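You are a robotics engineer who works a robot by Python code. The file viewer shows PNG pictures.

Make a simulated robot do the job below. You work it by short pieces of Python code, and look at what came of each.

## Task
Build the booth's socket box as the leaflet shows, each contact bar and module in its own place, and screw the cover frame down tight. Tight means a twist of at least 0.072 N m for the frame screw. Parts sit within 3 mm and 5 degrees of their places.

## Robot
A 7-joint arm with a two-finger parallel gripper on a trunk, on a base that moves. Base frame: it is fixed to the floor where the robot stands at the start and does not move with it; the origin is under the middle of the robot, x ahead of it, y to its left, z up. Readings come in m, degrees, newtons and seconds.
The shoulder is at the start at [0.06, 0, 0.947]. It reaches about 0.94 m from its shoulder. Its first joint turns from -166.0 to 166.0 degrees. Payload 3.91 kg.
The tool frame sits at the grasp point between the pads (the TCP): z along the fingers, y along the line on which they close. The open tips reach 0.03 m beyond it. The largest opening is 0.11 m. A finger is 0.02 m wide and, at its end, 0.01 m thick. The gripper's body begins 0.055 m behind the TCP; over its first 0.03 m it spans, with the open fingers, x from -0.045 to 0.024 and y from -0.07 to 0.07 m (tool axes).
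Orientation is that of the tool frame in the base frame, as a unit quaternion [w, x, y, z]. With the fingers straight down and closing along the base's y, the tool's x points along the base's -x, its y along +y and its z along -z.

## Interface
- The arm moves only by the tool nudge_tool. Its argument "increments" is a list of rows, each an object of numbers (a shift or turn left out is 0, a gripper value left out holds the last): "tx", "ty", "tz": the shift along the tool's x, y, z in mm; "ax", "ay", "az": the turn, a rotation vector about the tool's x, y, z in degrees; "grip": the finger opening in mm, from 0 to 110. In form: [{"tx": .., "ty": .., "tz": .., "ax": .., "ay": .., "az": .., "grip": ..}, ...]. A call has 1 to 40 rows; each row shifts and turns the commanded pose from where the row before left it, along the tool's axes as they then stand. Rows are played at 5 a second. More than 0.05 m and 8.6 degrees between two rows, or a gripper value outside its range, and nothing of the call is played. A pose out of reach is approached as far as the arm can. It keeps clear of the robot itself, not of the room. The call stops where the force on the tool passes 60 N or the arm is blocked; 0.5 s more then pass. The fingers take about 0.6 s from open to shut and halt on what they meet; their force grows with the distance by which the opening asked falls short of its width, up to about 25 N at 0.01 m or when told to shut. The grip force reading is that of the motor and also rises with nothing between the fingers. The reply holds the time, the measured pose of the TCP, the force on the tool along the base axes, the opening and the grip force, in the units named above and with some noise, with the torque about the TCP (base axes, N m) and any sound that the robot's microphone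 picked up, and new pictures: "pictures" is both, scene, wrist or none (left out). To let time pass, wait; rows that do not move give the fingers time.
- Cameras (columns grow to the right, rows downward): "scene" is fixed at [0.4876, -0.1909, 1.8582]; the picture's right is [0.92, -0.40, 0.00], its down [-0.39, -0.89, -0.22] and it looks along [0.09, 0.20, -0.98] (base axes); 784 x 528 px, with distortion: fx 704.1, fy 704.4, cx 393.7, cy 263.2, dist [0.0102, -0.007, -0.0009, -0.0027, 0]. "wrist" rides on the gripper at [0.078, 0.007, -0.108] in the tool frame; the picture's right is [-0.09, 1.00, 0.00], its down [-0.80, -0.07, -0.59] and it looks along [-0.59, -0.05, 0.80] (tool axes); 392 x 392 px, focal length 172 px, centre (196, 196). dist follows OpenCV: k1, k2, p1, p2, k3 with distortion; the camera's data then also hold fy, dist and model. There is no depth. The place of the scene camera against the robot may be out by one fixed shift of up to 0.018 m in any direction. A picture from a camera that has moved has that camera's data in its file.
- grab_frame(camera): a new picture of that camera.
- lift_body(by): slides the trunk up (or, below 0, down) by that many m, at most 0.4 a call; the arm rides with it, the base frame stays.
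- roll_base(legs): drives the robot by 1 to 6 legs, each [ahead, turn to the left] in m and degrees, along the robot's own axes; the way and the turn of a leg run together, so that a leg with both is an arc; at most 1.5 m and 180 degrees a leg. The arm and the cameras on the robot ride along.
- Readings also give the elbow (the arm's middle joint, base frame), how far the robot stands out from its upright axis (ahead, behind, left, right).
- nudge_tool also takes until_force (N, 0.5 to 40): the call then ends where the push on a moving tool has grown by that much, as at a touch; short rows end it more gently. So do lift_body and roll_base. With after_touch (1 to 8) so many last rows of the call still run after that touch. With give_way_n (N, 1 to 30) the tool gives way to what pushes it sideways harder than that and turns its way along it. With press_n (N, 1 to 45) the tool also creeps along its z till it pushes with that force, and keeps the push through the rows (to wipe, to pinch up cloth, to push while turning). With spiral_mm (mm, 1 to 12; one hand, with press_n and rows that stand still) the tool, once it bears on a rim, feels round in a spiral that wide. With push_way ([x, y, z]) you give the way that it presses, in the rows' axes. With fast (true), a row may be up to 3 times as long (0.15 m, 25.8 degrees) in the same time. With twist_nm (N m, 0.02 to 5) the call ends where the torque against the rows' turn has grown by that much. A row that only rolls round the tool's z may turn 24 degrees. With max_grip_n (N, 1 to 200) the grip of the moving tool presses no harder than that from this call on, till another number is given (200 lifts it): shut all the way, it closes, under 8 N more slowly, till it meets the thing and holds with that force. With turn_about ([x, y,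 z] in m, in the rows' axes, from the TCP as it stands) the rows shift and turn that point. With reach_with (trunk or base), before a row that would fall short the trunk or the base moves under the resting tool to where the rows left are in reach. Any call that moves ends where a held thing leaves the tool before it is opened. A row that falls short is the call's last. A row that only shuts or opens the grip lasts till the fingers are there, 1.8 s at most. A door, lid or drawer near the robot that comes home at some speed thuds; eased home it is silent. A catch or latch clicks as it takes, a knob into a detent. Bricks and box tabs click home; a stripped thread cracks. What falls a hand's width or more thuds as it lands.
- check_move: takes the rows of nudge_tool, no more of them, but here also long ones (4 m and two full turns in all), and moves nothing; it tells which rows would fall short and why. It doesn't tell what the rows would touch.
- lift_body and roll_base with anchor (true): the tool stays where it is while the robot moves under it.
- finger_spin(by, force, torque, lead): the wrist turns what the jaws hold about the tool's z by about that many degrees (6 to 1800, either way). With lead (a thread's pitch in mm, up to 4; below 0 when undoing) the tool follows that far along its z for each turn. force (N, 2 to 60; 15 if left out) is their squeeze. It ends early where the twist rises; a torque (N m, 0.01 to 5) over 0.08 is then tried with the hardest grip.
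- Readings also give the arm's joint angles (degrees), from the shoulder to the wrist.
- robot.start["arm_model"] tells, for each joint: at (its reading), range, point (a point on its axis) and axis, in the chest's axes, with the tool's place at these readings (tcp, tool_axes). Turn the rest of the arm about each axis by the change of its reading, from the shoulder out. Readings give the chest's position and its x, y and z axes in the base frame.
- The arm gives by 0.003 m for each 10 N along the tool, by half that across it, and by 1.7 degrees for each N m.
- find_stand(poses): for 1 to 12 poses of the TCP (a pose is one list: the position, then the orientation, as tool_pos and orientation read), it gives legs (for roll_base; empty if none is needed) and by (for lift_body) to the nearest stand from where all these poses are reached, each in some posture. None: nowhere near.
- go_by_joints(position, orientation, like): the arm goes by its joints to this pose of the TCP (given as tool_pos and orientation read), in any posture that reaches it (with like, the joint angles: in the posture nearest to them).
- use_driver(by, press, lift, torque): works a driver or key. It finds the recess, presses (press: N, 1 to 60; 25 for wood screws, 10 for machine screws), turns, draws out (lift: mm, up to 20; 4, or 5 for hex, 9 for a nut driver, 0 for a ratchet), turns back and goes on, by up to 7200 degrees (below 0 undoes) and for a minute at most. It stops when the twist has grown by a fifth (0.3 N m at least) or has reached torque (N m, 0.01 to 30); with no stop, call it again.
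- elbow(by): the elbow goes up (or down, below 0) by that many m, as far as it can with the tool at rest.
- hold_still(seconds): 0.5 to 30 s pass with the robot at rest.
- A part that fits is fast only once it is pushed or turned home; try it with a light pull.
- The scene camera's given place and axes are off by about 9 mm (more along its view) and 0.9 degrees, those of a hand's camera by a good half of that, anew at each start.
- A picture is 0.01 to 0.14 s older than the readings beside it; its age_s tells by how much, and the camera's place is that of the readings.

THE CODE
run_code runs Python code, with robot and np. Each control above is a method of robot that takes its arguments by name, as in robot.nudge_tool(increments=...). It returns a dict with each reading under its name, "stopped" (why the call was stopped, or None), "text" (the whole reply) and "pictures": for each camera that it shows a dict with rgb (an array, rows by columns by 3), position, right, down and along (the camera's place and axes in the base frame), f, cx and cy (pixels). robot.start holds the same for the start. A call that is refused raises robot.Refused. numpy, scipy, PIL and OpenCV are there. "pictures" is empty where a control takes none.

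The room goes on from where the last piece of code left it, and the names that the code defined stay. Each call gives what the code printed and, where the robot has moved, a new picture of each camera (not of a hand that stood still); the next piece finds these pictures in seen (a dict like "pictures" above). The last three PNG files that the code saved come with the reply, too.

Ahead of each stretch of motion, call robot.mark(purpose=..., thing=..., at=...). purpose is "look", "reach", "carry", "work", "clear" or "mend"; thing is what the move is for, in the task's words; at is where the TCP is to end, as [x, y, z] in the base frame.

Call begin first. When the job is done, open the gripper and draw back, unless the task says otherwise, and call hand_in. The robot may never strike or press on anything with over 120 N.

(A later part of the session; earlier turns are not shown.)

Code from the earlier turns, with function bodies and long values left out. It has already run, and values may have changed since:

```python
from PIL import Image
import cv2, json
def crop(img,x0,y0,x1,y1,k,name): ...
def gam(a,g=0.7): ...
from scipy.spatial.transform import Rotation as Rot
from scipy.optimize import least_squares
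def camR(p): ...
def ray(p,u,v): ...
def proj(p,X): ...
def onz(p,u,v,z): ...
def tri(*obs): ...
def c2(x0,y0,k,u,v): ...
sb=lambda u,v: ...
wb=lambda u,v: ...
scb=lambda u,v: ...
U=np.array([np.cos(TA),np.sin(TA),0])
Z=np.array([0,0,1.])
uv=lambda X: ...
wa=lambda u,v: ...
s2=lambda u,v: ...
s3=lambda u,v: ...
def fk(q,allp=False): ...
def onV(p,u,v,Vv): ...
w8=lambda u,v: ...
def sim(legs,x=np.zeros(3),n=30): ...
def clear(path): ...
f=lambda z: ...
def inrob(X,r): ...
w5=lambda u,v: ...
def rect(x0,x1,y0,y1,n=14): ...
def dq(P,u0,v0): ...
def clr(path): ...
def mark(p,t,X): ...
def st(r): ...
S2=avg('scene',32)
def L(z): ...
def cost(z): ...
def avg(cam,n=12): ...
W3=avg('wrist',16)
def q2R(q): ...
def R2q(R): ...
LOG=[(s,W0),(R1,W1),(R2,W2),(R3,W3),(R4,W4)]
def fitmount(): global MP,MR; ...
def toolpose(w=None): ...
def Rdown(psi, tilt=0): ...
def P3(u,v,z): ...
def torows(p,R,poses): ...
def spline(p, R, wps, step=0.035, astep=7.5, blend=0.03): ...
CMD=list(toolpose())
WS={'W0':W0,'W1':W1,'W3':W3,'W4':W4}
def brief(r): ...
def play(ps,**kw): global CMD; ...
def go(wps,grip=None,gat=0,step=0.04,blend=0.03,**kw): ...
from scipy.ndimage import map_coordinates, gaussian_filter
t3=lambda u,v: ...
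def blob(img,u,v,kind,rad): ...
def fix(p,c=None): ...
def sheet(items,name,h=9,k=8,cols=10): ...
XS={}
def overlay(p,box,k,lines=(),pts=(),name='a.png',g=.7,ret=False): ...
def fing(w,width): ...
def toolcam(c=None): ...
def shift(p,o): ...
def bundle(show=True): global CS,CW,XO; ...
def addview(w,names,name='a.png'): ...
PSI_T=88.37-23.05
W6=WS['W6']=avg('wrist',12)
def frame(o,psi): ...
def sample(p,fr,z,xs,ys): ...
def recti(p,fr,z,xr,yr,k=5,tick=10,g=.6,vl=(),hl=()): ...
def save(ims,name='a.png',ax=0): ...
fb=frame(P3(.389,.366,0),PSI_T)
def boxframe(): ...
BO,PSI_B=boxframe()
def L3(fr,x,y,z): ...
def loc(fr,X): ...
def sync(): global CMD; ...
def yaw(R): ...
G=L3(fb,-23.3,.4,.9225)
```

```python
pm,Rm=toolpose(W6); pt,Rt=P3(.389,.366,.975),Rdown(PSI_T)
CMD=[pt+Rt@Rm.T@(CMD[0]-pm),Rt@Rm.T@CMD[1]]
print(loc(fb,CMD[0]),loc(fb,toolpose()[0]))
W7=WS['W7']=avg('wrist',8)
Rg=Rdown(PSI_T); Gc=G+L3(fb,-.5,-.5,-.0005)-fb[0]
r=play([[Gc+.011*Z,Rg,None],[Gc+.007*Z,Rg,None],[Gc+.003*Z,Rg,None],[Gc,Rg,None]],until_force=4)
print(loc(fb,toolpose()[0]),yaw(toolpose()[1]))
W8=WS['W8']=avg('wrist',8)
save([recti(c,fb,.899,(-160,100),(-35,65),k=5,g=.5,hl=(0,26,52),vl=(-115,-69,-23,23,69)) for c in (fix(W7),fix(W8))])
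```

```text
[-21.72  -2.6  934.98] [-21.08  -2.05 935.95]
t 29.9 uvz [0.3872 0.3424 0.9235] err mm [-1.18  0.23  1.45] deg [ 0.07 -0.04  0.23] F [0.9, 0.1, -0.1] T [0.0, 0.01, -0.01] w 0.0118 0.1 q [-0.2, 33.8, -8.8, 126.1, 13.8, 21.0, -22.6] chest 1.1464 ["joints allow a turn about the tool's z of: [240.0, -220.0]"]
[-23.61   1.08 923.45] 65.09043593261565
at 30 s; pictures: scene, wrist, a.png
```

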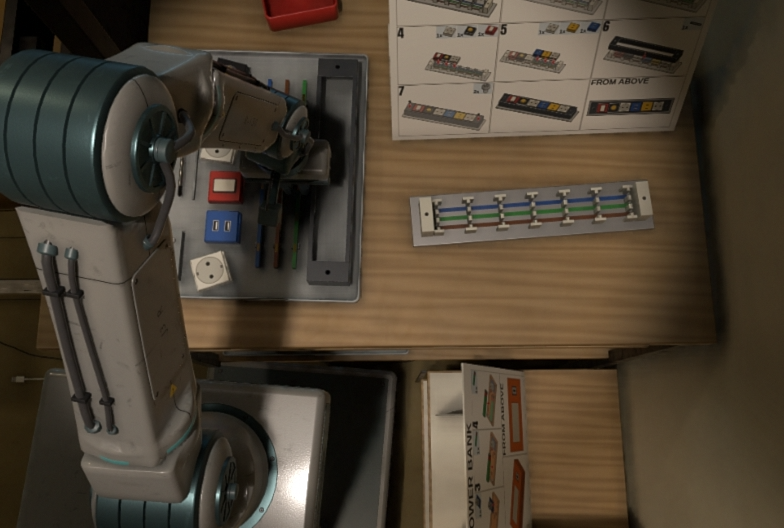

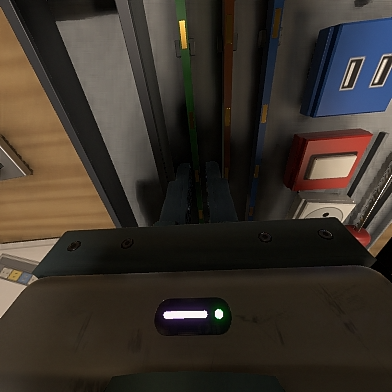

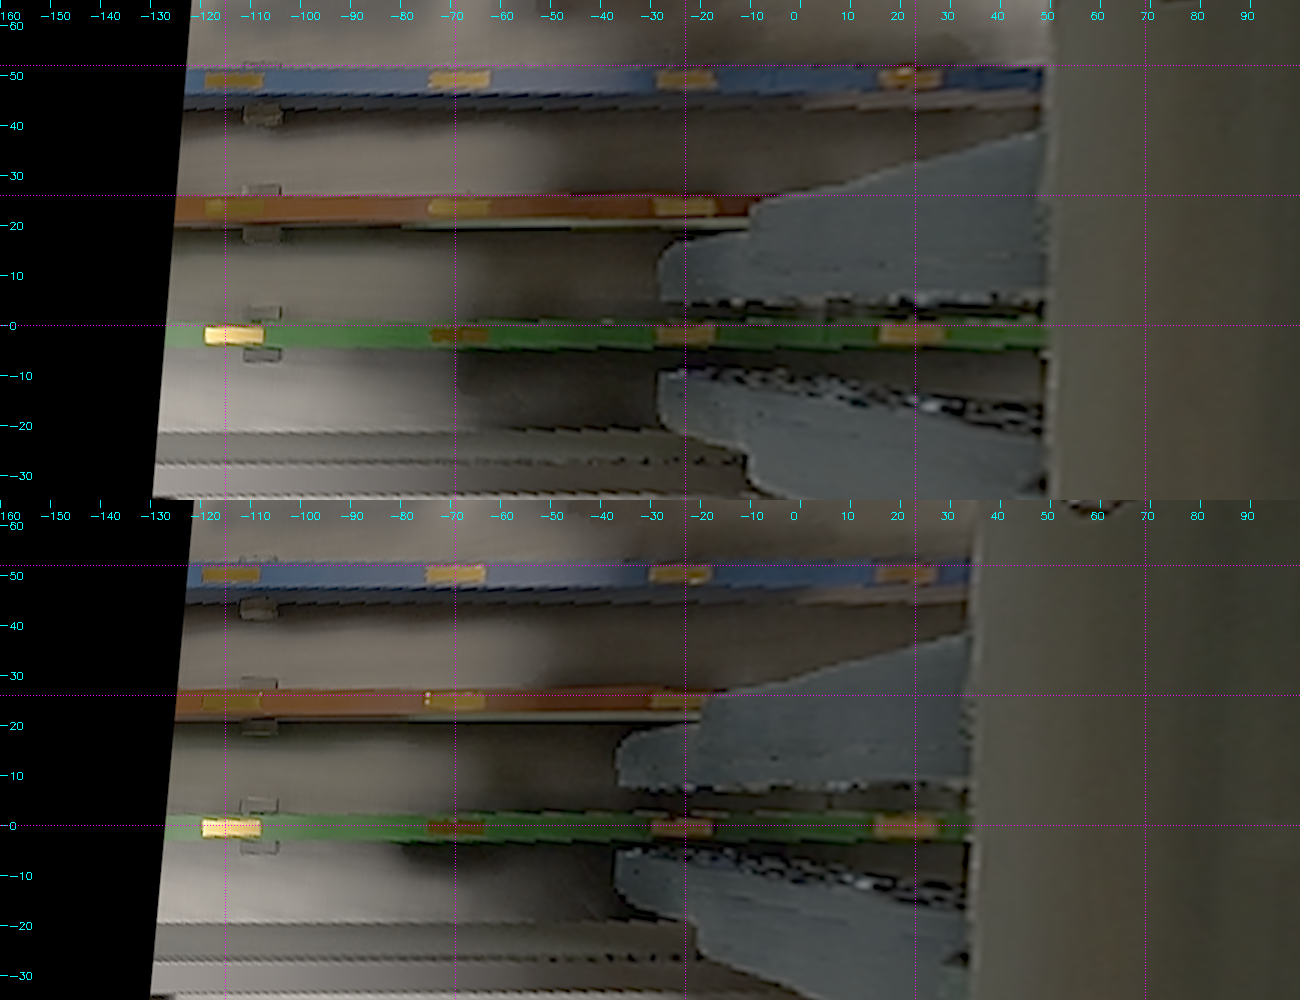

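```python
for r_,w in LOG:
    p,R=toolpose(w); pf,Rf=fk(np.array(r_['joint angles'])); A=np.array(r_['chest axes']).T; pf=A@pf+r_['chest position']
    print(loc(fb,p),np.round(loc(fb,np.array(r_['tool_pos']))-loc(fb,p),2),np.round(loc(fb,pf)-loc(fb,p),2),np.round([yaw(R),yaw(q2R(r_['orientation'])),yaw(A@Rf)],2),r_['chest position'],r_['robot x, y, heading'])
print(loc(fb,toolpose(seen['wrist'])[0]),loc(fb,toolpose()[0]),loc(fb,toolpose(W7)[0]),loc(fb,toolpose(W8)[0]))
for w in (W6,W7,W8): print(toolpose(w)[1][:,2]@np.array([fb[1],fb[2]]).T, w['age_s'])
```

```text
[-271.69  -20.   1168.85] [-0.31 -0.39  0.25] [-0.93  1.23 -1.58] [-0.03 -0.    0.03] [-0.0009, 0.0002, 0.9463] [0.0018, 0.0009, -0.0]
[-473.18    6.14 1169.2 ] [-1.63  0.01 -0.2 ] [ 0.26  0.19 -1.73] [-27.44 -27.43 -27.43] [-0.0291, 0.0078, 0.9465] [-0.0333, 0.0094, -27.6]
[-958.06  239.67 1167.24] [ 1.26 -0.82  0.66] [2.03 0.25 0.53] [-76.35 -76.28 -76.21] [-0.1431, -0.1731, 0.9462] [-0.1446, -0.1749, -76.3]
[ -73.94  -16.98 1167.7 ] [-0.01 -0.45 -0.7 ] [0.66 0.44 0.26] [62.55 62.52 62.57] [0.2349, -0.2167, 0.947] [0.2381, -0.2189, 62.4]
[ -74.33  -17.74 1366.82] [ 0.23  1.13 -0.02] [-0.12  0.65 -0.74] [62.59 62.52 62.58] [0.2352, -0.2179, 1.1463] [0.2381, -0.2189, 62.4]
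[ 100.21 -192.8  1199.16] [-0.75  0.62  1.44] [-1.06 -1.64  0.28] [55.15 55.23 55.05] [0.235, -0.2179, 1.1464] [0.2381, -0.2189, 62.4]
[ -1.58   2.97 976.52] [ 0.41 -0.6  -1.92] [-0.3  -1.58 -1.58] [65.05 65.09 65.15] [0.2352, -0.2181, 1.1464] [0.2381, -0.2189, 62.4]
[-21.08  -2.05 935.95] [-0.9   1.57  0.45] [-0.89  1.12 -0.58] [65.64 65.5  65.71] [0.2353, -0.2178, 1.1464] [0.2381, -0.2189, 62.4]
[-23.61   1.08 923.45] [ 0.62 -0.81  0.45] [-0.74 -0.37 -0.64] [65.09 65.09 65.11] [0.2353, -0.2178, 1.1464] [0.2381, -0.2189, 62.4]
[-23.61   1.08 923.45] [-23.61   1.08 923.45] [-21.08  -2.05 935.95] [-23.61   1.08 923.45]
[ 0.0002 -0.0018] 0.031
[ 0.0019 -0.0013] 0.043
[ 0.0007 -0.0013] 0.054
at 30 s; pictures: none, as the robot has not moved
```

```python
CH=np.array([0.2352,-0.2179,1.1464])
def fused(r,w):
    p,R=toolpose(w); pf,Rf=fk(np.array(r['joint angles'])); A=Rot.from_matrix(np.array(r['chest axes']).T).as_matrix(); pf=A@pf+r['chest position']
    return .3*p+.3*np.array(r['tool_pos'])+.4*(pf+[0,0,.0005]),Rot.from_matrix([R,q2R(r['orientation']),A@Rf]).mean().as_matrix()
def setpose(w,p,R):
    w['position']=p+R@MP; w['right'],w['down'],w['along']=(R@MR).T; return w
for n,i in {'W0':0,'W3':3,'W4':4,'W6':6,'W7':7,'W8':8}.items():
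    LOG[i]=(LOG[i][0],{k:v for k,v in LOG[i][1].items() if k!='rgb'}); setpose(WS[n],*fused(*LOG[i]))
def now(): return fused(*LOG[-1])
def snap(name,n=8):
    WS[name]=setpose(avg('wrist',n),*now()); return WS[name]
SKIP=('t','tool_pos','orientation','ft_force','wrist_torque','gripper_width','grip_force','joint angles','elbow','trunk travel left (down, up)','robot x, y, heading','stands out','chest position','chest axes','stops so far',"joints allow a turn about the tool's z of")
def logit(r):
    w=robot.grab_frame(camera='wrist')['pictures']['wrist']; LOG.append((r,{k:v for k,v in w.items() if k!='rgb'}))
def brief(r):
    p,R=now(); ex=[l for l in r['text'].split('\n') if l.split(':')[0] not in SKIP]
    print('t',r['t'],'uvz',uv(p),'err',np.round(1000*uv(p-CMD[0]),1),np.round(Rot.from_matrix(CMD[1].T@R).as_rotvec(degrees=True),2),'F',r['ft_force'],'T',r['wrist_torque'],'w',r['gripper_width'],r['grip_force'],'q',np.round(r['joint angles']),'chest',r['chest position'][2],ex)
def play(ps,**kw):
    global CMD
    r=robot.nudge_tool(increments=torows(*CMD,ps),**kw); logit(r)
    CMD=[ps[-1][0].copy(),ps[-1][1].copy()]
    if r['stopped'] or kw.get('press_n') or kw.get('give_way_n'): CMD=list(now())
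    brief(r); return r
Gc=CMD[0]-.0018*fb[2]-.001*Z-.0005*fb[1]
r=play([[Gc,Rg,None],[Gc,Rg,0],[Gc,Rg,None]])
Wg=snap('Wg0')
mark('carry','green contact bar',L3(frame(BO,PSI_B),-23,0,.926))
r=go([(Gc+.055*Z,Rg)])
Wg1=snap('Wg1')
def tframe(w):
    p,R=toolpose(w); return frame(p,yaw(R))
def intool(w,dz,xr=(-110,60),yr=(-25,25),k=6,**kw):
    c=toolcam(); F=np.diag([-1.,1,-1]); c={k_:(F@v if k_ in('position','right','down','along') else v) for k_,v in c.items()}; c['rgb']=w['rgb']
    return recti(c,frame([0,0,0],0),dz,xr,yr,k=k,**kw)
save([intool(w,-.0235,hl=(0,),vl=(-92,-46,0,46),g=.5) for w in (Wg,Wg1)])
```

```text
t 30.8 uvz [0.3893 0.3406 0.9232] err [-0.9 -1.   2.2] [-0.01 -0.04  0.18] F [0.0, -0.2, 2.1] T [-0.06, 0.07, -0.02] w 0.0039 24.5 q [  0.  34.  -9. 126.  14.  21. -23.] chest 1.1464 ['mean force: [-0.32, 0.09, 1.72]']
t 31.8 uvz [0.3876 0.3423 0.9774] err [-2.6  0.6  1.4] [-0.    0.07  0.18] F [0.3, -0.3, -0.7] T [-0.04, 0.0, 0.02] w 0.0039 25.5 q [ -4.  26. -14. 126.  12.  29. -21.] chest 1.1461 []
at 32 s; pictures: scene, wrist, a.png
```

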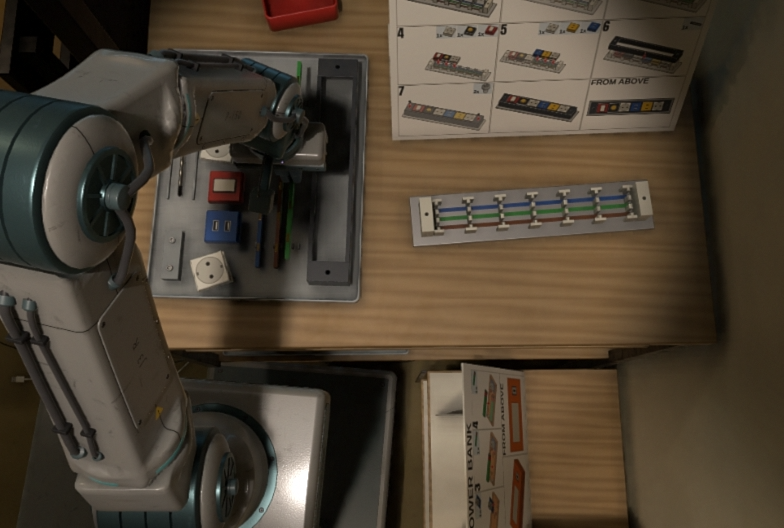

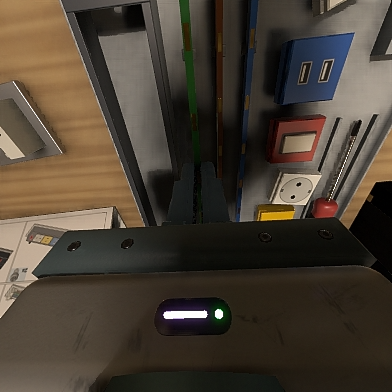

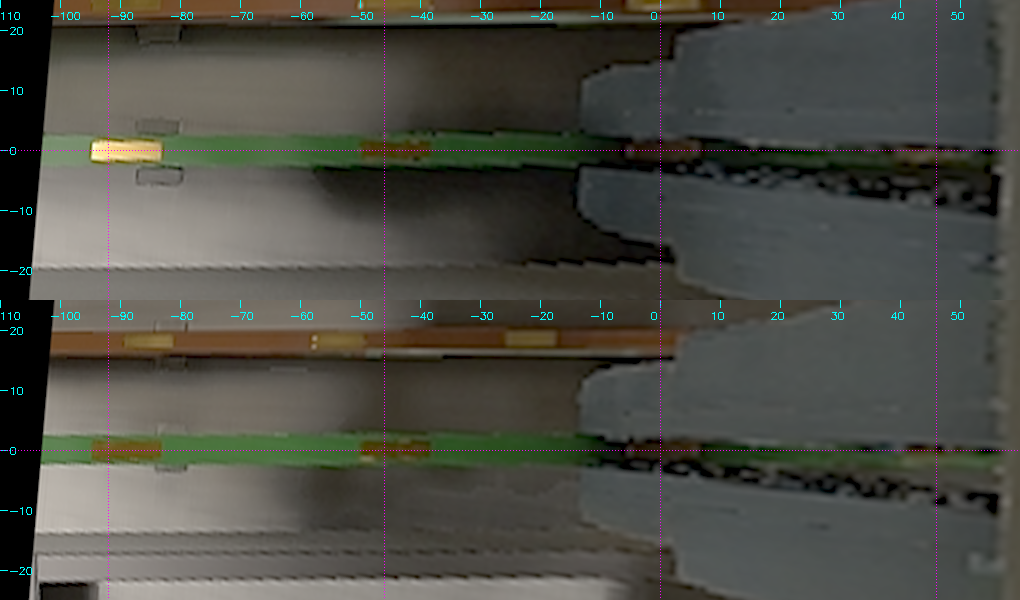

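```python
def leafclear(ps,pts):
    m=1
    for p,R,_ in ps:
        for x in pts:
            u,v,z=uv(p+R@np.array(x)); d=-(v-.419)*.85+(z-.885)*.527
            m=min(m,np.hypot(max(.522-u,0),max(d,0)))
    return m
fB=frame(BO,PSI_B); RB=Rdown(PSI_B)
H=L3(fB,-24.8,0,.968)
wps=[(P3(.44,.272,.99),Rdown(45-23)),(P3(.6,.285,.985),RB),(H,RB)]
ps=spline(*CMD,wps,step=.04); print(len(ps),leafclear(ps,[[-.168,0,.037],[.12,0,.037]]))
mark('carry','green contact bar',L3(fB,-24.8,0,.927))
r=play(ps); print(loc(fB,now()[0]))
W9=snap('W9')
crop(gam(W9['rgb'],.7),100,0,300,230,6,'a.png')
save([recti(fix(W9),fB,z,(-150,80),(-42,42),k=6,hl=(0,13,-13),vl=(-136.8,-91.2,-45.6,0,45.6)) for z in (.890,.911)],'b.png')
```

```text
16 0.02092194138103771
t 35.4 uvz [0.6995 0.3039 0.9691] err [ 0.4 -0.8  1.1] [-0.18 -0.4   0.18] F [0.2, -0.2, -0.2] T [0.02, -0.05, 0.01] w 0.0039 24.9 q [ 20.  44. -33. 100.  32.  45.  12.] chest 1.1461 []
[-24.5   -0.82 969.08]
at 35 s; pictures: scene, wrist, a.png, b.png
```

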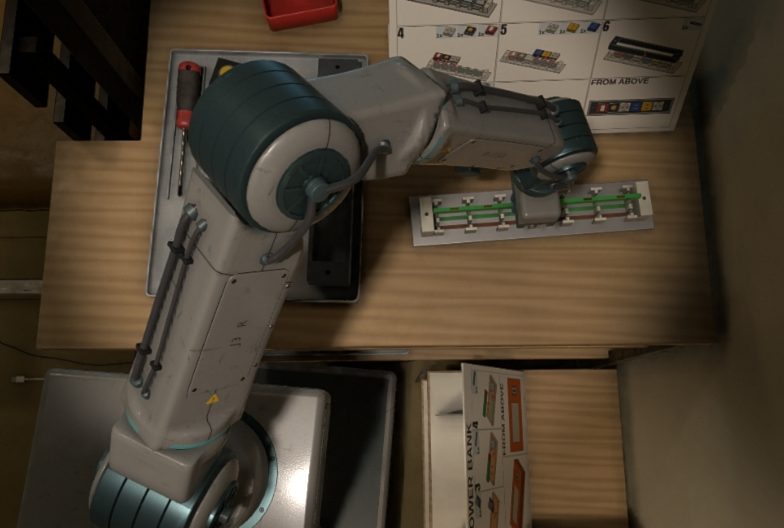

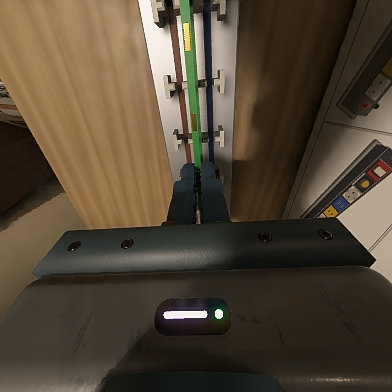

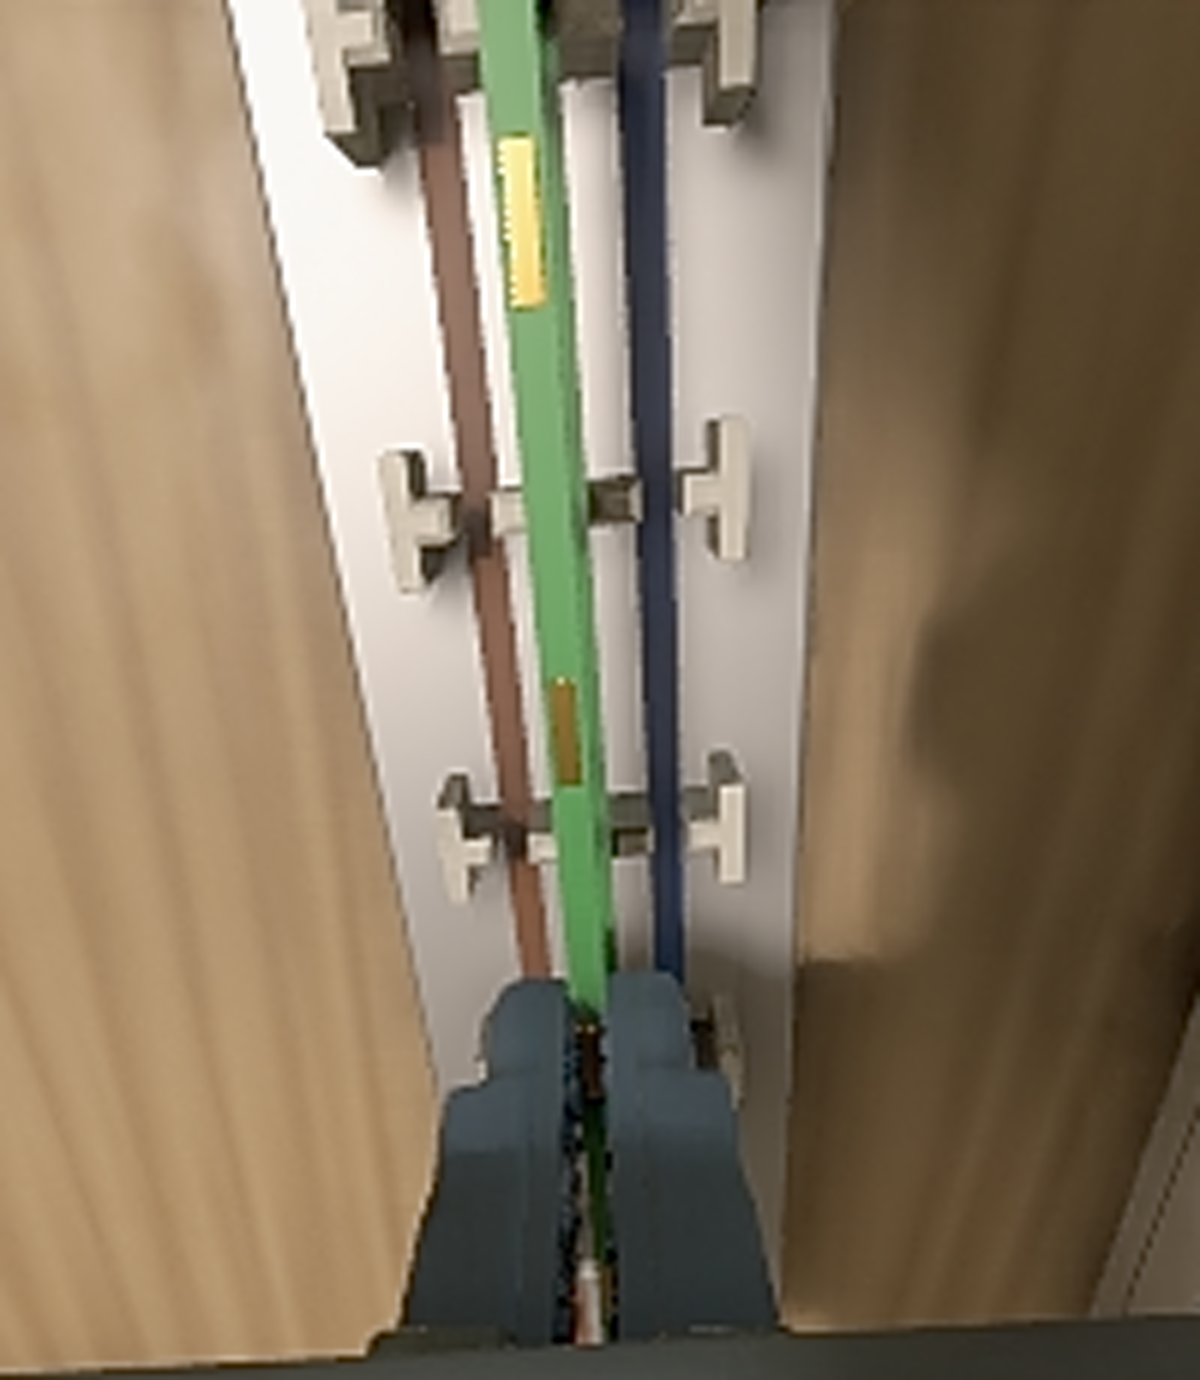

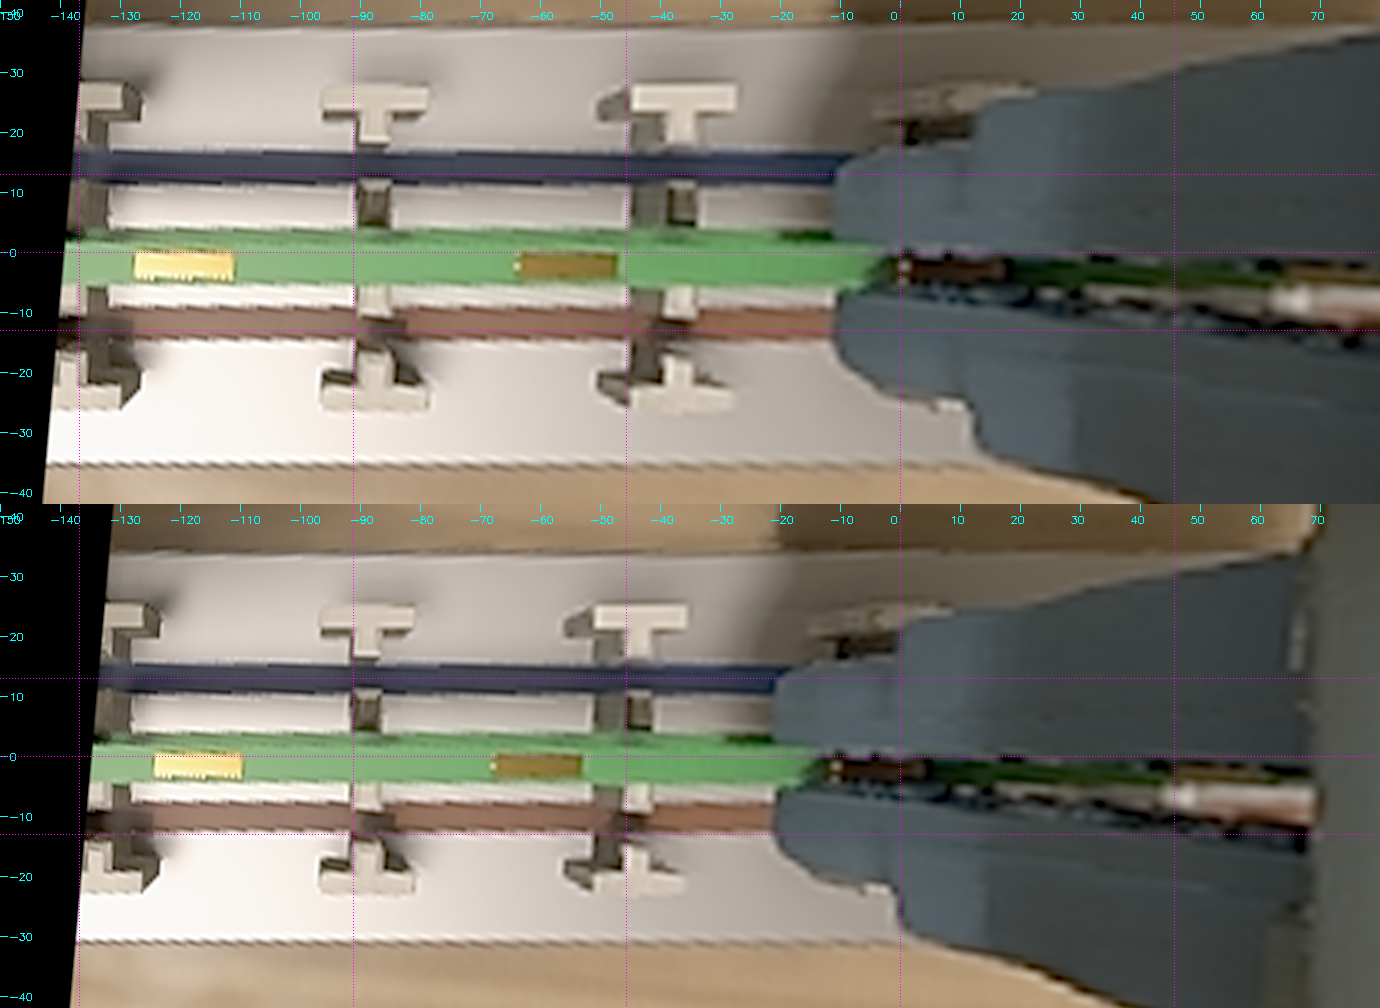

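```python
def edge1(prof,ts):
    g=np.linalg.norm(np.gradient(gaussian_filter(prof,(3,0)),axis=0),axis=1); g[:3]=g[-3:]=0; i=np.argmax(g)
    lo=i;hi=i
    while lo>0 and g[lo-1]>.5*g[i]: lo-=1
    while hi<len(g)-1 and g[hi+1]>.5*g[i]: hi+=1
    w=g[lo:hi+1]-.5*g[i]; return (w*ts[lo:hi+1]).sum()/w.sum()
def edgeY(c,fr,z,x,y,h=3,wx=3):
    ys=np.arange(y-h,y+h,.1); return edge1(sample(c,fr,z,np.linspace(x-wx,x+wx,15),ys).mean(1),ys)
def edgeX(c,fr,z,x,y,h=3,wy=1):
    xs=np.arange(x-h,x+h,.1); return edge1(sample(c,fr,z,xs,np.linspace(y-wy,y+wy,9)).mean(0),xs)
def linefit(c,fr,z,xs,y,h=3):
    e=np.array([edgeY(c,fr,z,x,y,h) for x in xs]); o=least_squares(lambda a:a[0]+a[1]*(xs-xs.mean())-e,[np.median(e),0],loss='cauchy',f_scale=.15); return np.array([o.x[0],np.degrees(o.x[1]),np.median(abs(o.fun))])
c=fix(W9); xs=np.arange(-130,25,6.)
print(xs.mean(),linefit(c,fB,.889,xs,37),linefit(c,fB,.889,xs,-35))
xs2=np.r_[np.arange(-122,-98,5.),np.arange(-75,-52,5.),np.arange(-27,-14,5.)]
for y in (16.7,11.4,-9.4,-14.6): print(y,linefit(c,fB,.889,xs2,y,2))
for x in (-88.6,-43.3):
    print([round(edgeX(c,fB,.911,x+d,y,2,.6),2) for y in (23.6,-21) for d in (-8,8)],[round(edgeY(c,fB,.911,x,y,1.8,5),2) for y in (25.3,-22.8)])
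cs=fix(S2); xs=np.arange(-165,150,8.)
print('scene',linefit(cs,fB,.889,xs,36),linefit(cs,fB,.889,xs,-36.5))
print('tool yaw rel box',yaw(now()[1])-PSI_B, now()[1][:,2]@np.array([fB[1],fB[2]]).T)
zb=now()[0][2]-.0258; xs3=np.arange(-122,-42,5.)
print('bar',linefit(c,fB,zb,xs3,-3.3,1.5))
save([recti(fix(W9),fB,zb,(-150,80),(-22,22),k=6,hl=(0,),vl=(-114,-68.4,-22.8,22.8))],'a.png')
S9=avg('scene',8)
save([recti(fix(S9),fB,zb,(-180,180),(-35,25),k=4.2,hl=(0,),vl=(-142,142))],'b.png')
```

```text
-55.0 [37.348  -0.1435  0.1283] [-35.2292   0.0109   0.0292]
16.7 [17.0159 -0.1474  0.0782]
11.4 [11.1432 -0.0451  0.0999]
-9.4 [-8.9657 -0.0782  0.0271]
-14.6 [-14.8878  -0.1455   0.0217]
[np.float64(-97.08), np.float64(-81.1), np.float64(-97.14), np.float64(-80.65)] [np.float64(25.13), np.float64(-23.09)]
[np.float64(-50.96), np.float64(-35.61), np.float64(-51.14), np.float64(-36.05)] [np.float64(25.15), np.float64(-23.14)]
scene [36.6689 -0.0944  0.1349] [-36.3095  -0.0329   0.0991]
tool yaw rel box -0.18001915705670157 [0.0071 0.0032]
bar [-2.8633 -0.1806  0.0301]
at 35 s; pictures: a.png, b.png
```

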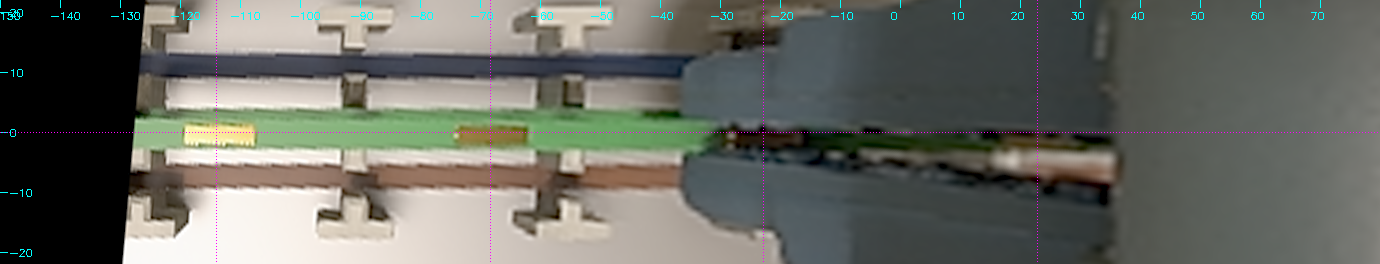

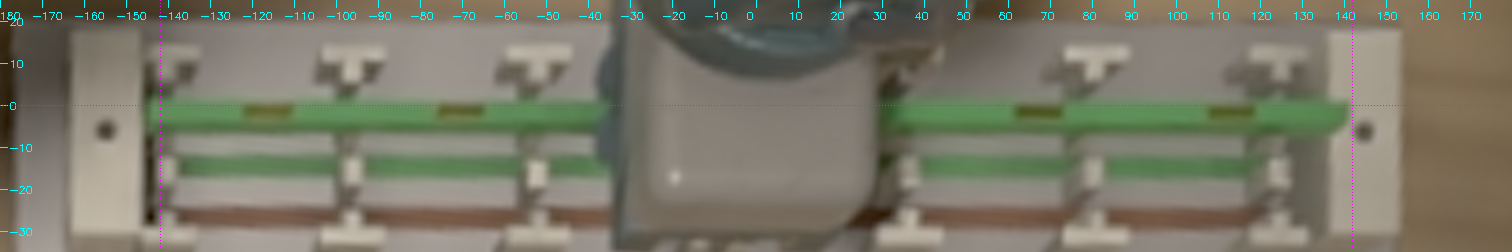

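```python
fB0=fB; PSI_B=PSI_B-.07; fB=frame(L3(fB0,2.2,1.0,0),PSI_B); RB=Rdown(PSI_B)
def aim(p,R=None,cur=None):
    pc,Rc=now()
    if cur is not None: pc=cur
    return CMD[0]+p-pc, (CMD[1] if R is None else R@Rc.T@CMD[1])
def down(dz,step=.005,**kw):
    n=int(np.ceil(abs(dz)/step)); return play([[CMD[0]-Z*dz*(i+1)/n,CMD[1],None] for i in range(n)],**kw)
mark('carry','green contact bar',L3(fB,-24.7,0,.926))
p,R=aim(L3(fB,-24.6,0,.953),RB)
r=play([[p+.008*Z,R,None],[p,R,None]]); print(loc(fB,now()[0]))
def boxfit(w,xs=None,ribs=()):
    c=fix(w); x0=loc(fB,toolpose(w)[0])[0]
    if xs is None: xs=np.arange(max(x0-98,-168),min(x0+25,168),6.)
    a=linefit(c,fB,.889,xs,36.3); b=linefit(c,fB,.889,xs,-36.3)
    dx=[np.mean([edgeX(c,fB,.911,x+d,y,2.8,.6) for y in (22.4,-22.4) for d in (-8,8)])-x for x in ribs]
    print('box dy %.2f dyaw %.2f width %.2f'%((a[0]+b[0])/2,(a[1]+b[1])/2,a[0]-b[0]),a[2],b[2],'dx',np.round(dx,2),'tool',loc(fB,toolpose(w)[0]),round(yaw(toolpose(w)[1])-PSI_B,2))
    return (a[0]+b[0])/2,(a[1]+b[1])/2,dx
W10=snap('W10'); boxfit(W10,ribs=(-91.3,-45.65))
save([recti(fix(W10),fB,z,(-150,80),(-42,42),k=6,hl=(0,13,-13),vl=np.arange(-6,3)*22.82) for z in (.911,now()[0][2]-.0258)],'b.png')
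```

```text
t 36.2 uvz [0.702  0.307  0.9532] err [0.9 0.3 1.2] [ 0.04 -0.13  0.26] F [-0.4, 0.2, -0.1] T [-0.04, 0.0, -0.02] w 0.0039 24.8 q [ 21.  46. -32.  99.  33.  45.  12.] chest 1.1461 []
[-24.01   1.02 953.16]
box dy -0.14 dyaw 0.05 width 72.71 0.11083096739803011 0.03208632272241374 dx [-0.27 -0.45] tool [-24.01   1.02 953.16] -0.08
at 36 s; pictures: scene, wrist, b.png
```

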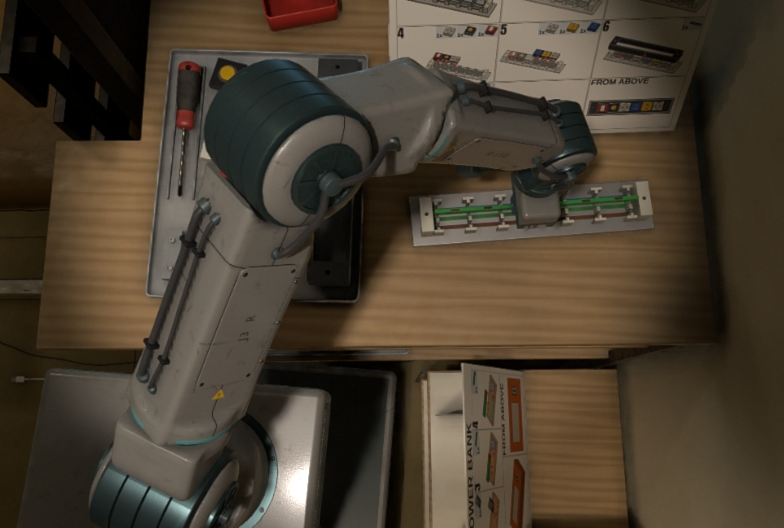

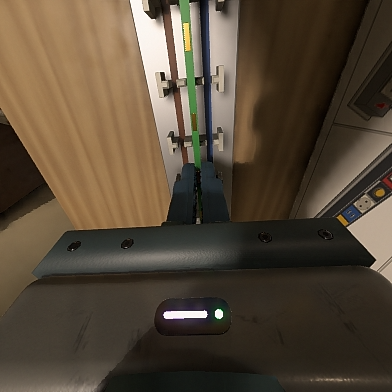

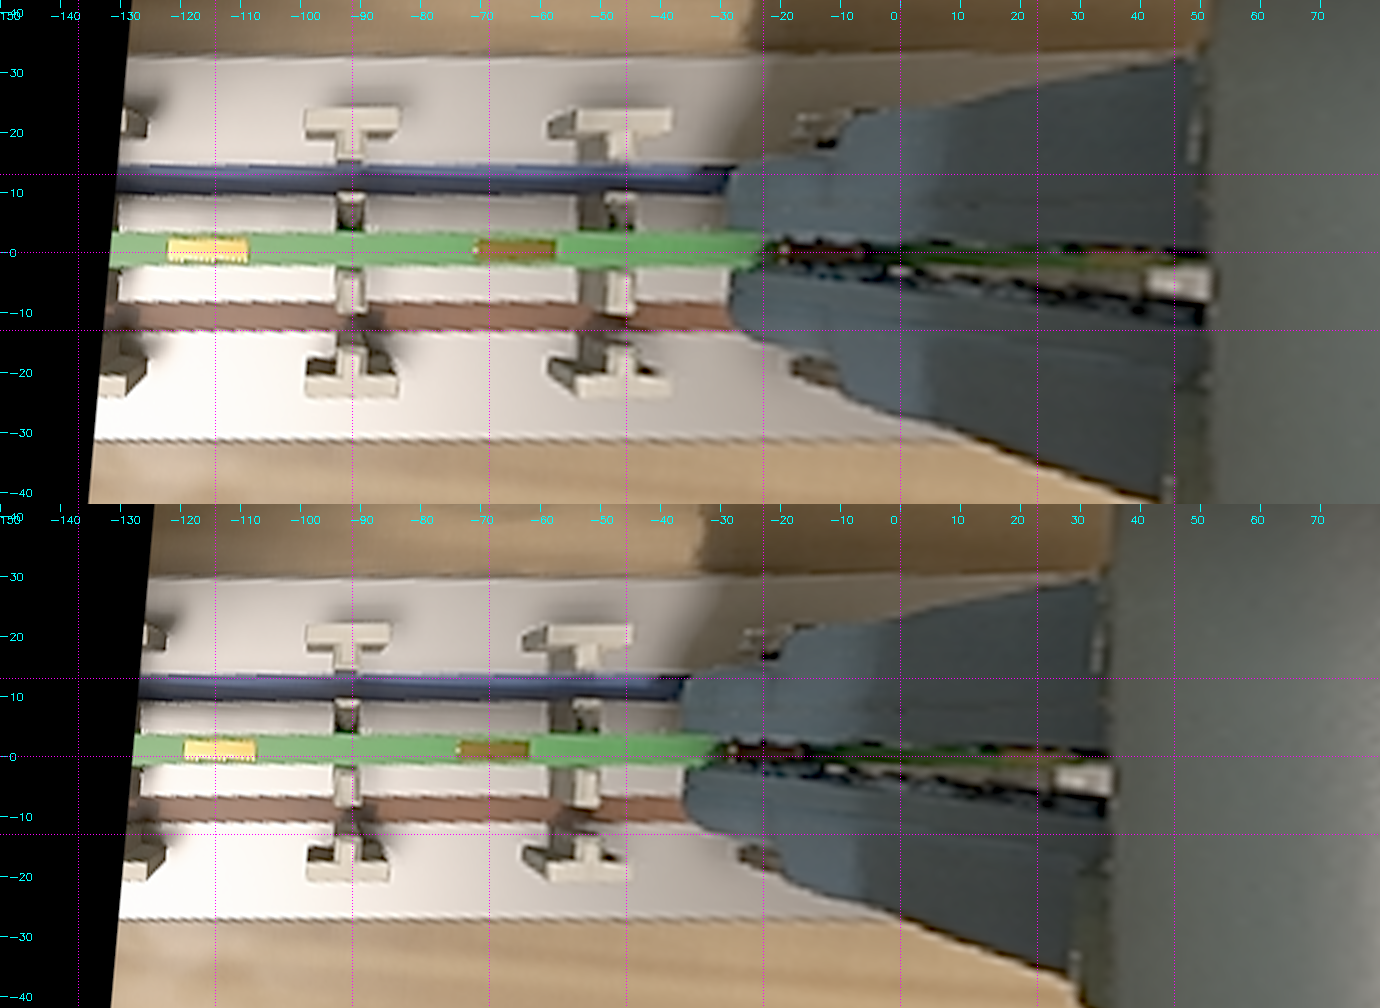

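```python
def downto(dx,dy,dz,step=.005,fr=None,dyaw=0,**kw):
    fr=fr or fB; n=int(np.ceil(abs(dz)/step)); p=CMD[0]+(dx*fr[1]+dy*fr[2])/1000; R=Rot.from_euler('z',dyaw,degrees=True).as_matrix()@CMD[1]
    return play([[p-Z*.001,R,None]]+[[p-Z*dz*(i+1)/n,R,None] for i in range(n)],**kw)
r=downto(-.8,-1.0,.031,until_force=7,dyaw=.08); print(loc(fB,now()[0]))
W11=snap('W11'); boxfit(W11,ribs=(-91.3,-45.65))
save([recti(fix(W11),fB,z,(-150,80),(-42,42),k=6,hl=(0,13,-13),vl=np.arange(-6,3)*22.82) for z in (.911,now()[0][2]-.0258)],'b.png')
```

```text
t 38.4 uvz [0.7006 0.3053 0.928 ] err [0. 0. 0.] [0. 0. 0.] F [0.0, 0.6, 1.4] T [-0.02, -0.14, -0.05] w 0.0039 24.5 q [ 22.  48. -30.  99.  34.  42.  11.] chest 1.146 ["stopped in row 8: the force on the tool changed by as much as was asked; the commanded pose now lies on the row's line, as far along as the tool got"]
[-25.57  -0.6  927.99]
box dy -0.30 dyaw 0.11 width 72.65 0.047227692139109934 0.04026738220770909 dx [-0.14 -0.56] tool [-25.57  -0.6  927.99] 0.19
at 38 s; pictures: scene, wrist, b.png
```

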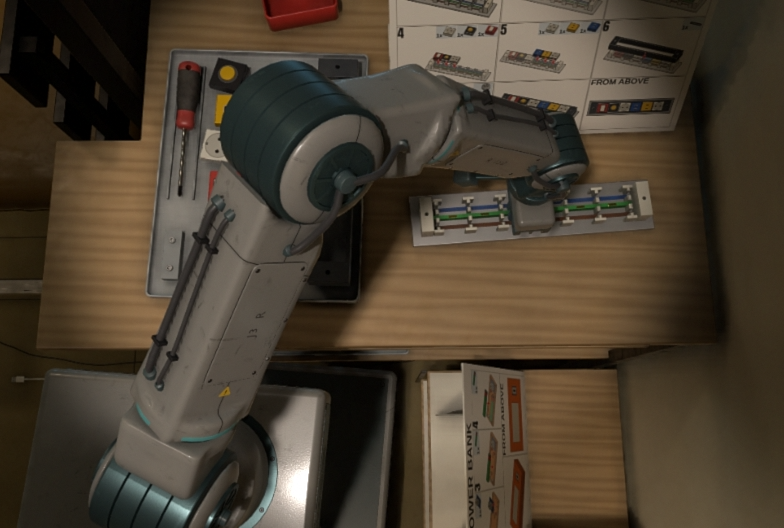

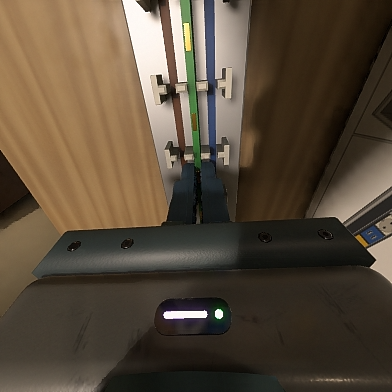

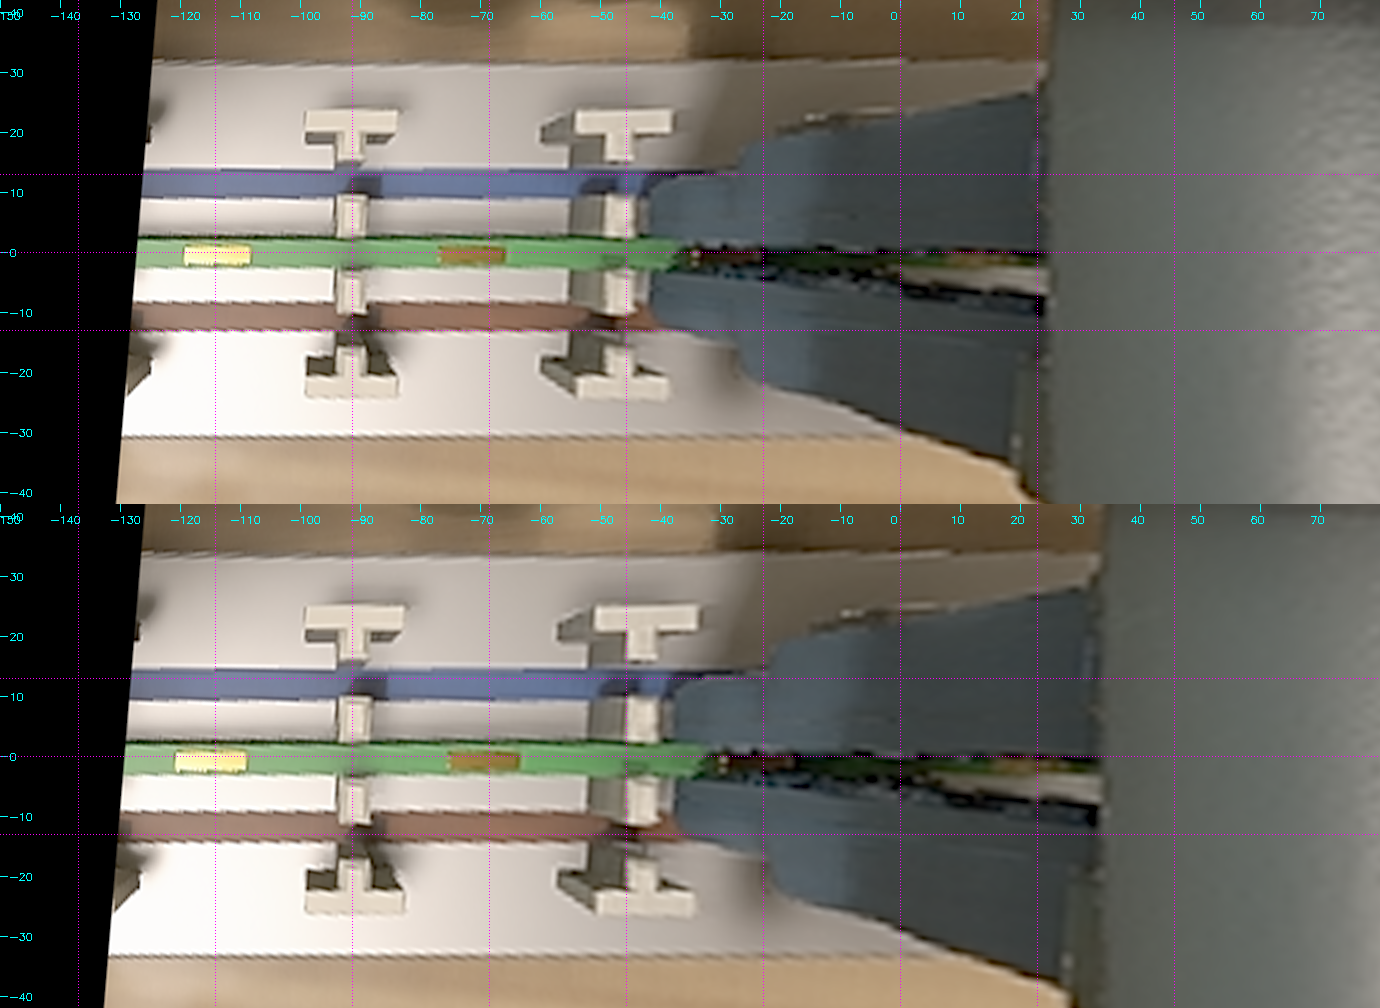

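```python
mark('work','green contact bar',L3(fB,-24.7,0,.926))
r=play([[CMD[0],CMD[1],None]]*6,press_n=18); print(loc(fB,now()[0]))
W12=snap('W12'); boxfit(W12,ribs=(-91.3,-45.65))
save([intool(w,-.0258,hl=(0,),vl=(-89.2,-43.4,2),g=.5) for w in (W10,W11,W12)])
```

```text
t 39.8 uvz [0.6998 0.3052 0.9285] err [0. 0. 0.] [0. 0. 0.] F [0.8, 0.2, 17.0] T [-0.03, -0.01, -0.05] w 0.0039 25.7 q [ 22.  49. -30.  99.  34.  42.  11.] chest 1.1476 ['mean force: [0.29, -0.5, 14.43]']
[-26.39  -0.6  928.47]
box dy -0.30 dyaw 0.10 width 72.95 0.04027395328319727 0.023634102769037213 dx [-0.76 -0.96] tool [-26.39  -0.6  928.47] 0.19
at 40 s; pictures: scene, wrist, a.png
```

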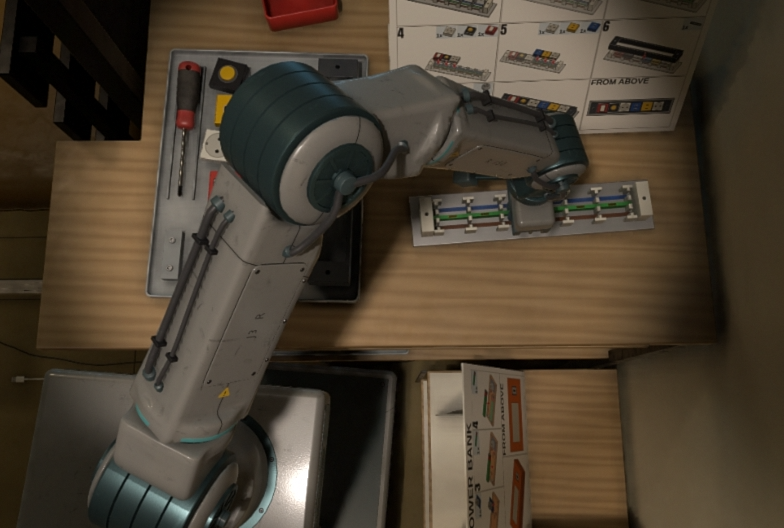

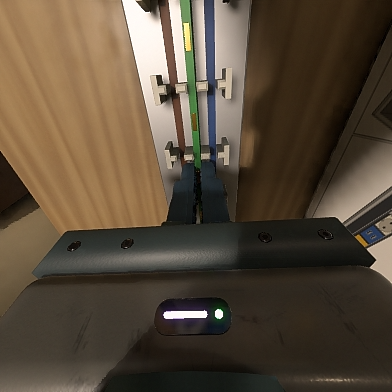

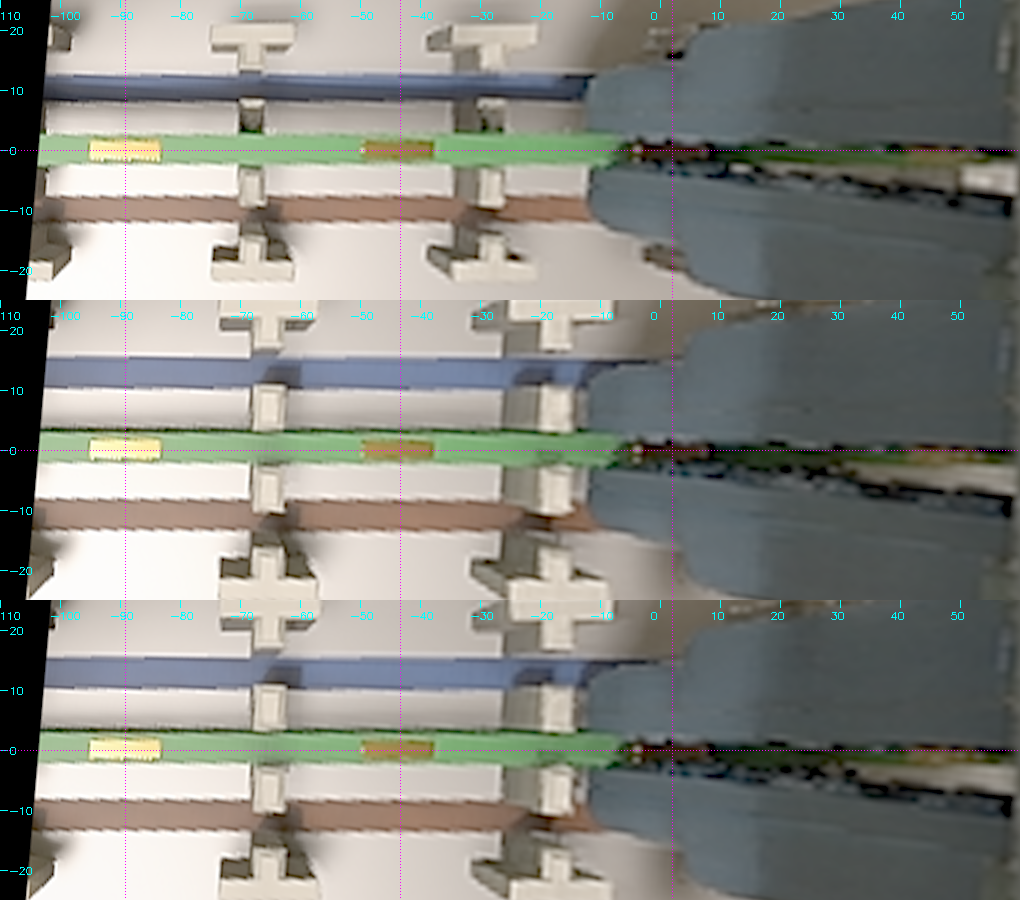

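```python
mark('clear','green contact bar',CMD[0]+.05*Z)
r=play([[CMD[0]+.0042*Z,CMD[1],None],[CMD[0]+.0042*Z,CMD[1],12]])
CMD=list(now())
G=L3(fb,-23.3,50.8,.9235)
mark('reach','blue contact bar',G)
r=go([(CMD[0]+.065*Z,CMD[1]),(G+.065*Z+.002*U,Rg),(G+.016*Z+.002*U,Rg)],blend=.025)
print(loc(fb,now()[0]),yaw(now()[1])-PSI_T)
W13=snap('W13'); S13=avg('scene',8)
save([recti(fix(W13),fb,.8974,(-130,70),(10,90),k=6,g=.5,hl=(25.2,50.8),vl=(-114.6,-69,-23.3,22.3))])
save([recti(fix(S13),fB0,.902,(-180,180),(-45,45),k=4.2,hl=(0,),vl=(-142,142))],'b.png')
```

```text
t 40.6 uvz [0.6993 0.306  0.9242] err [-0.4  0.8 -8.4] [-0.02  0.5  -0.01] F [0.3, 0.5, -0.3] T [0.0, -0.02, 0.01] w 0.0121 0.0 q [ 22.  49. -30.  99.  34.  42.  11.] chest 1.1463 []
t 44.3 uvz [0.3386 0.3419 0.9387] err [-1.  -2.3 -0.8] [-0.02  0.01 -0.04] F [0.4, 1.0, -0.3] T [0.0, 0.01, -0.03] w 0.0121 0.1 q [ -9.  31. -11. 128.  14.  22. -17.] chest 1.1465 []
[-25.57  49.72 938.67] 0.04436250782616469
at 44 s; pictures: scene, wrist, a.png, b.png
```

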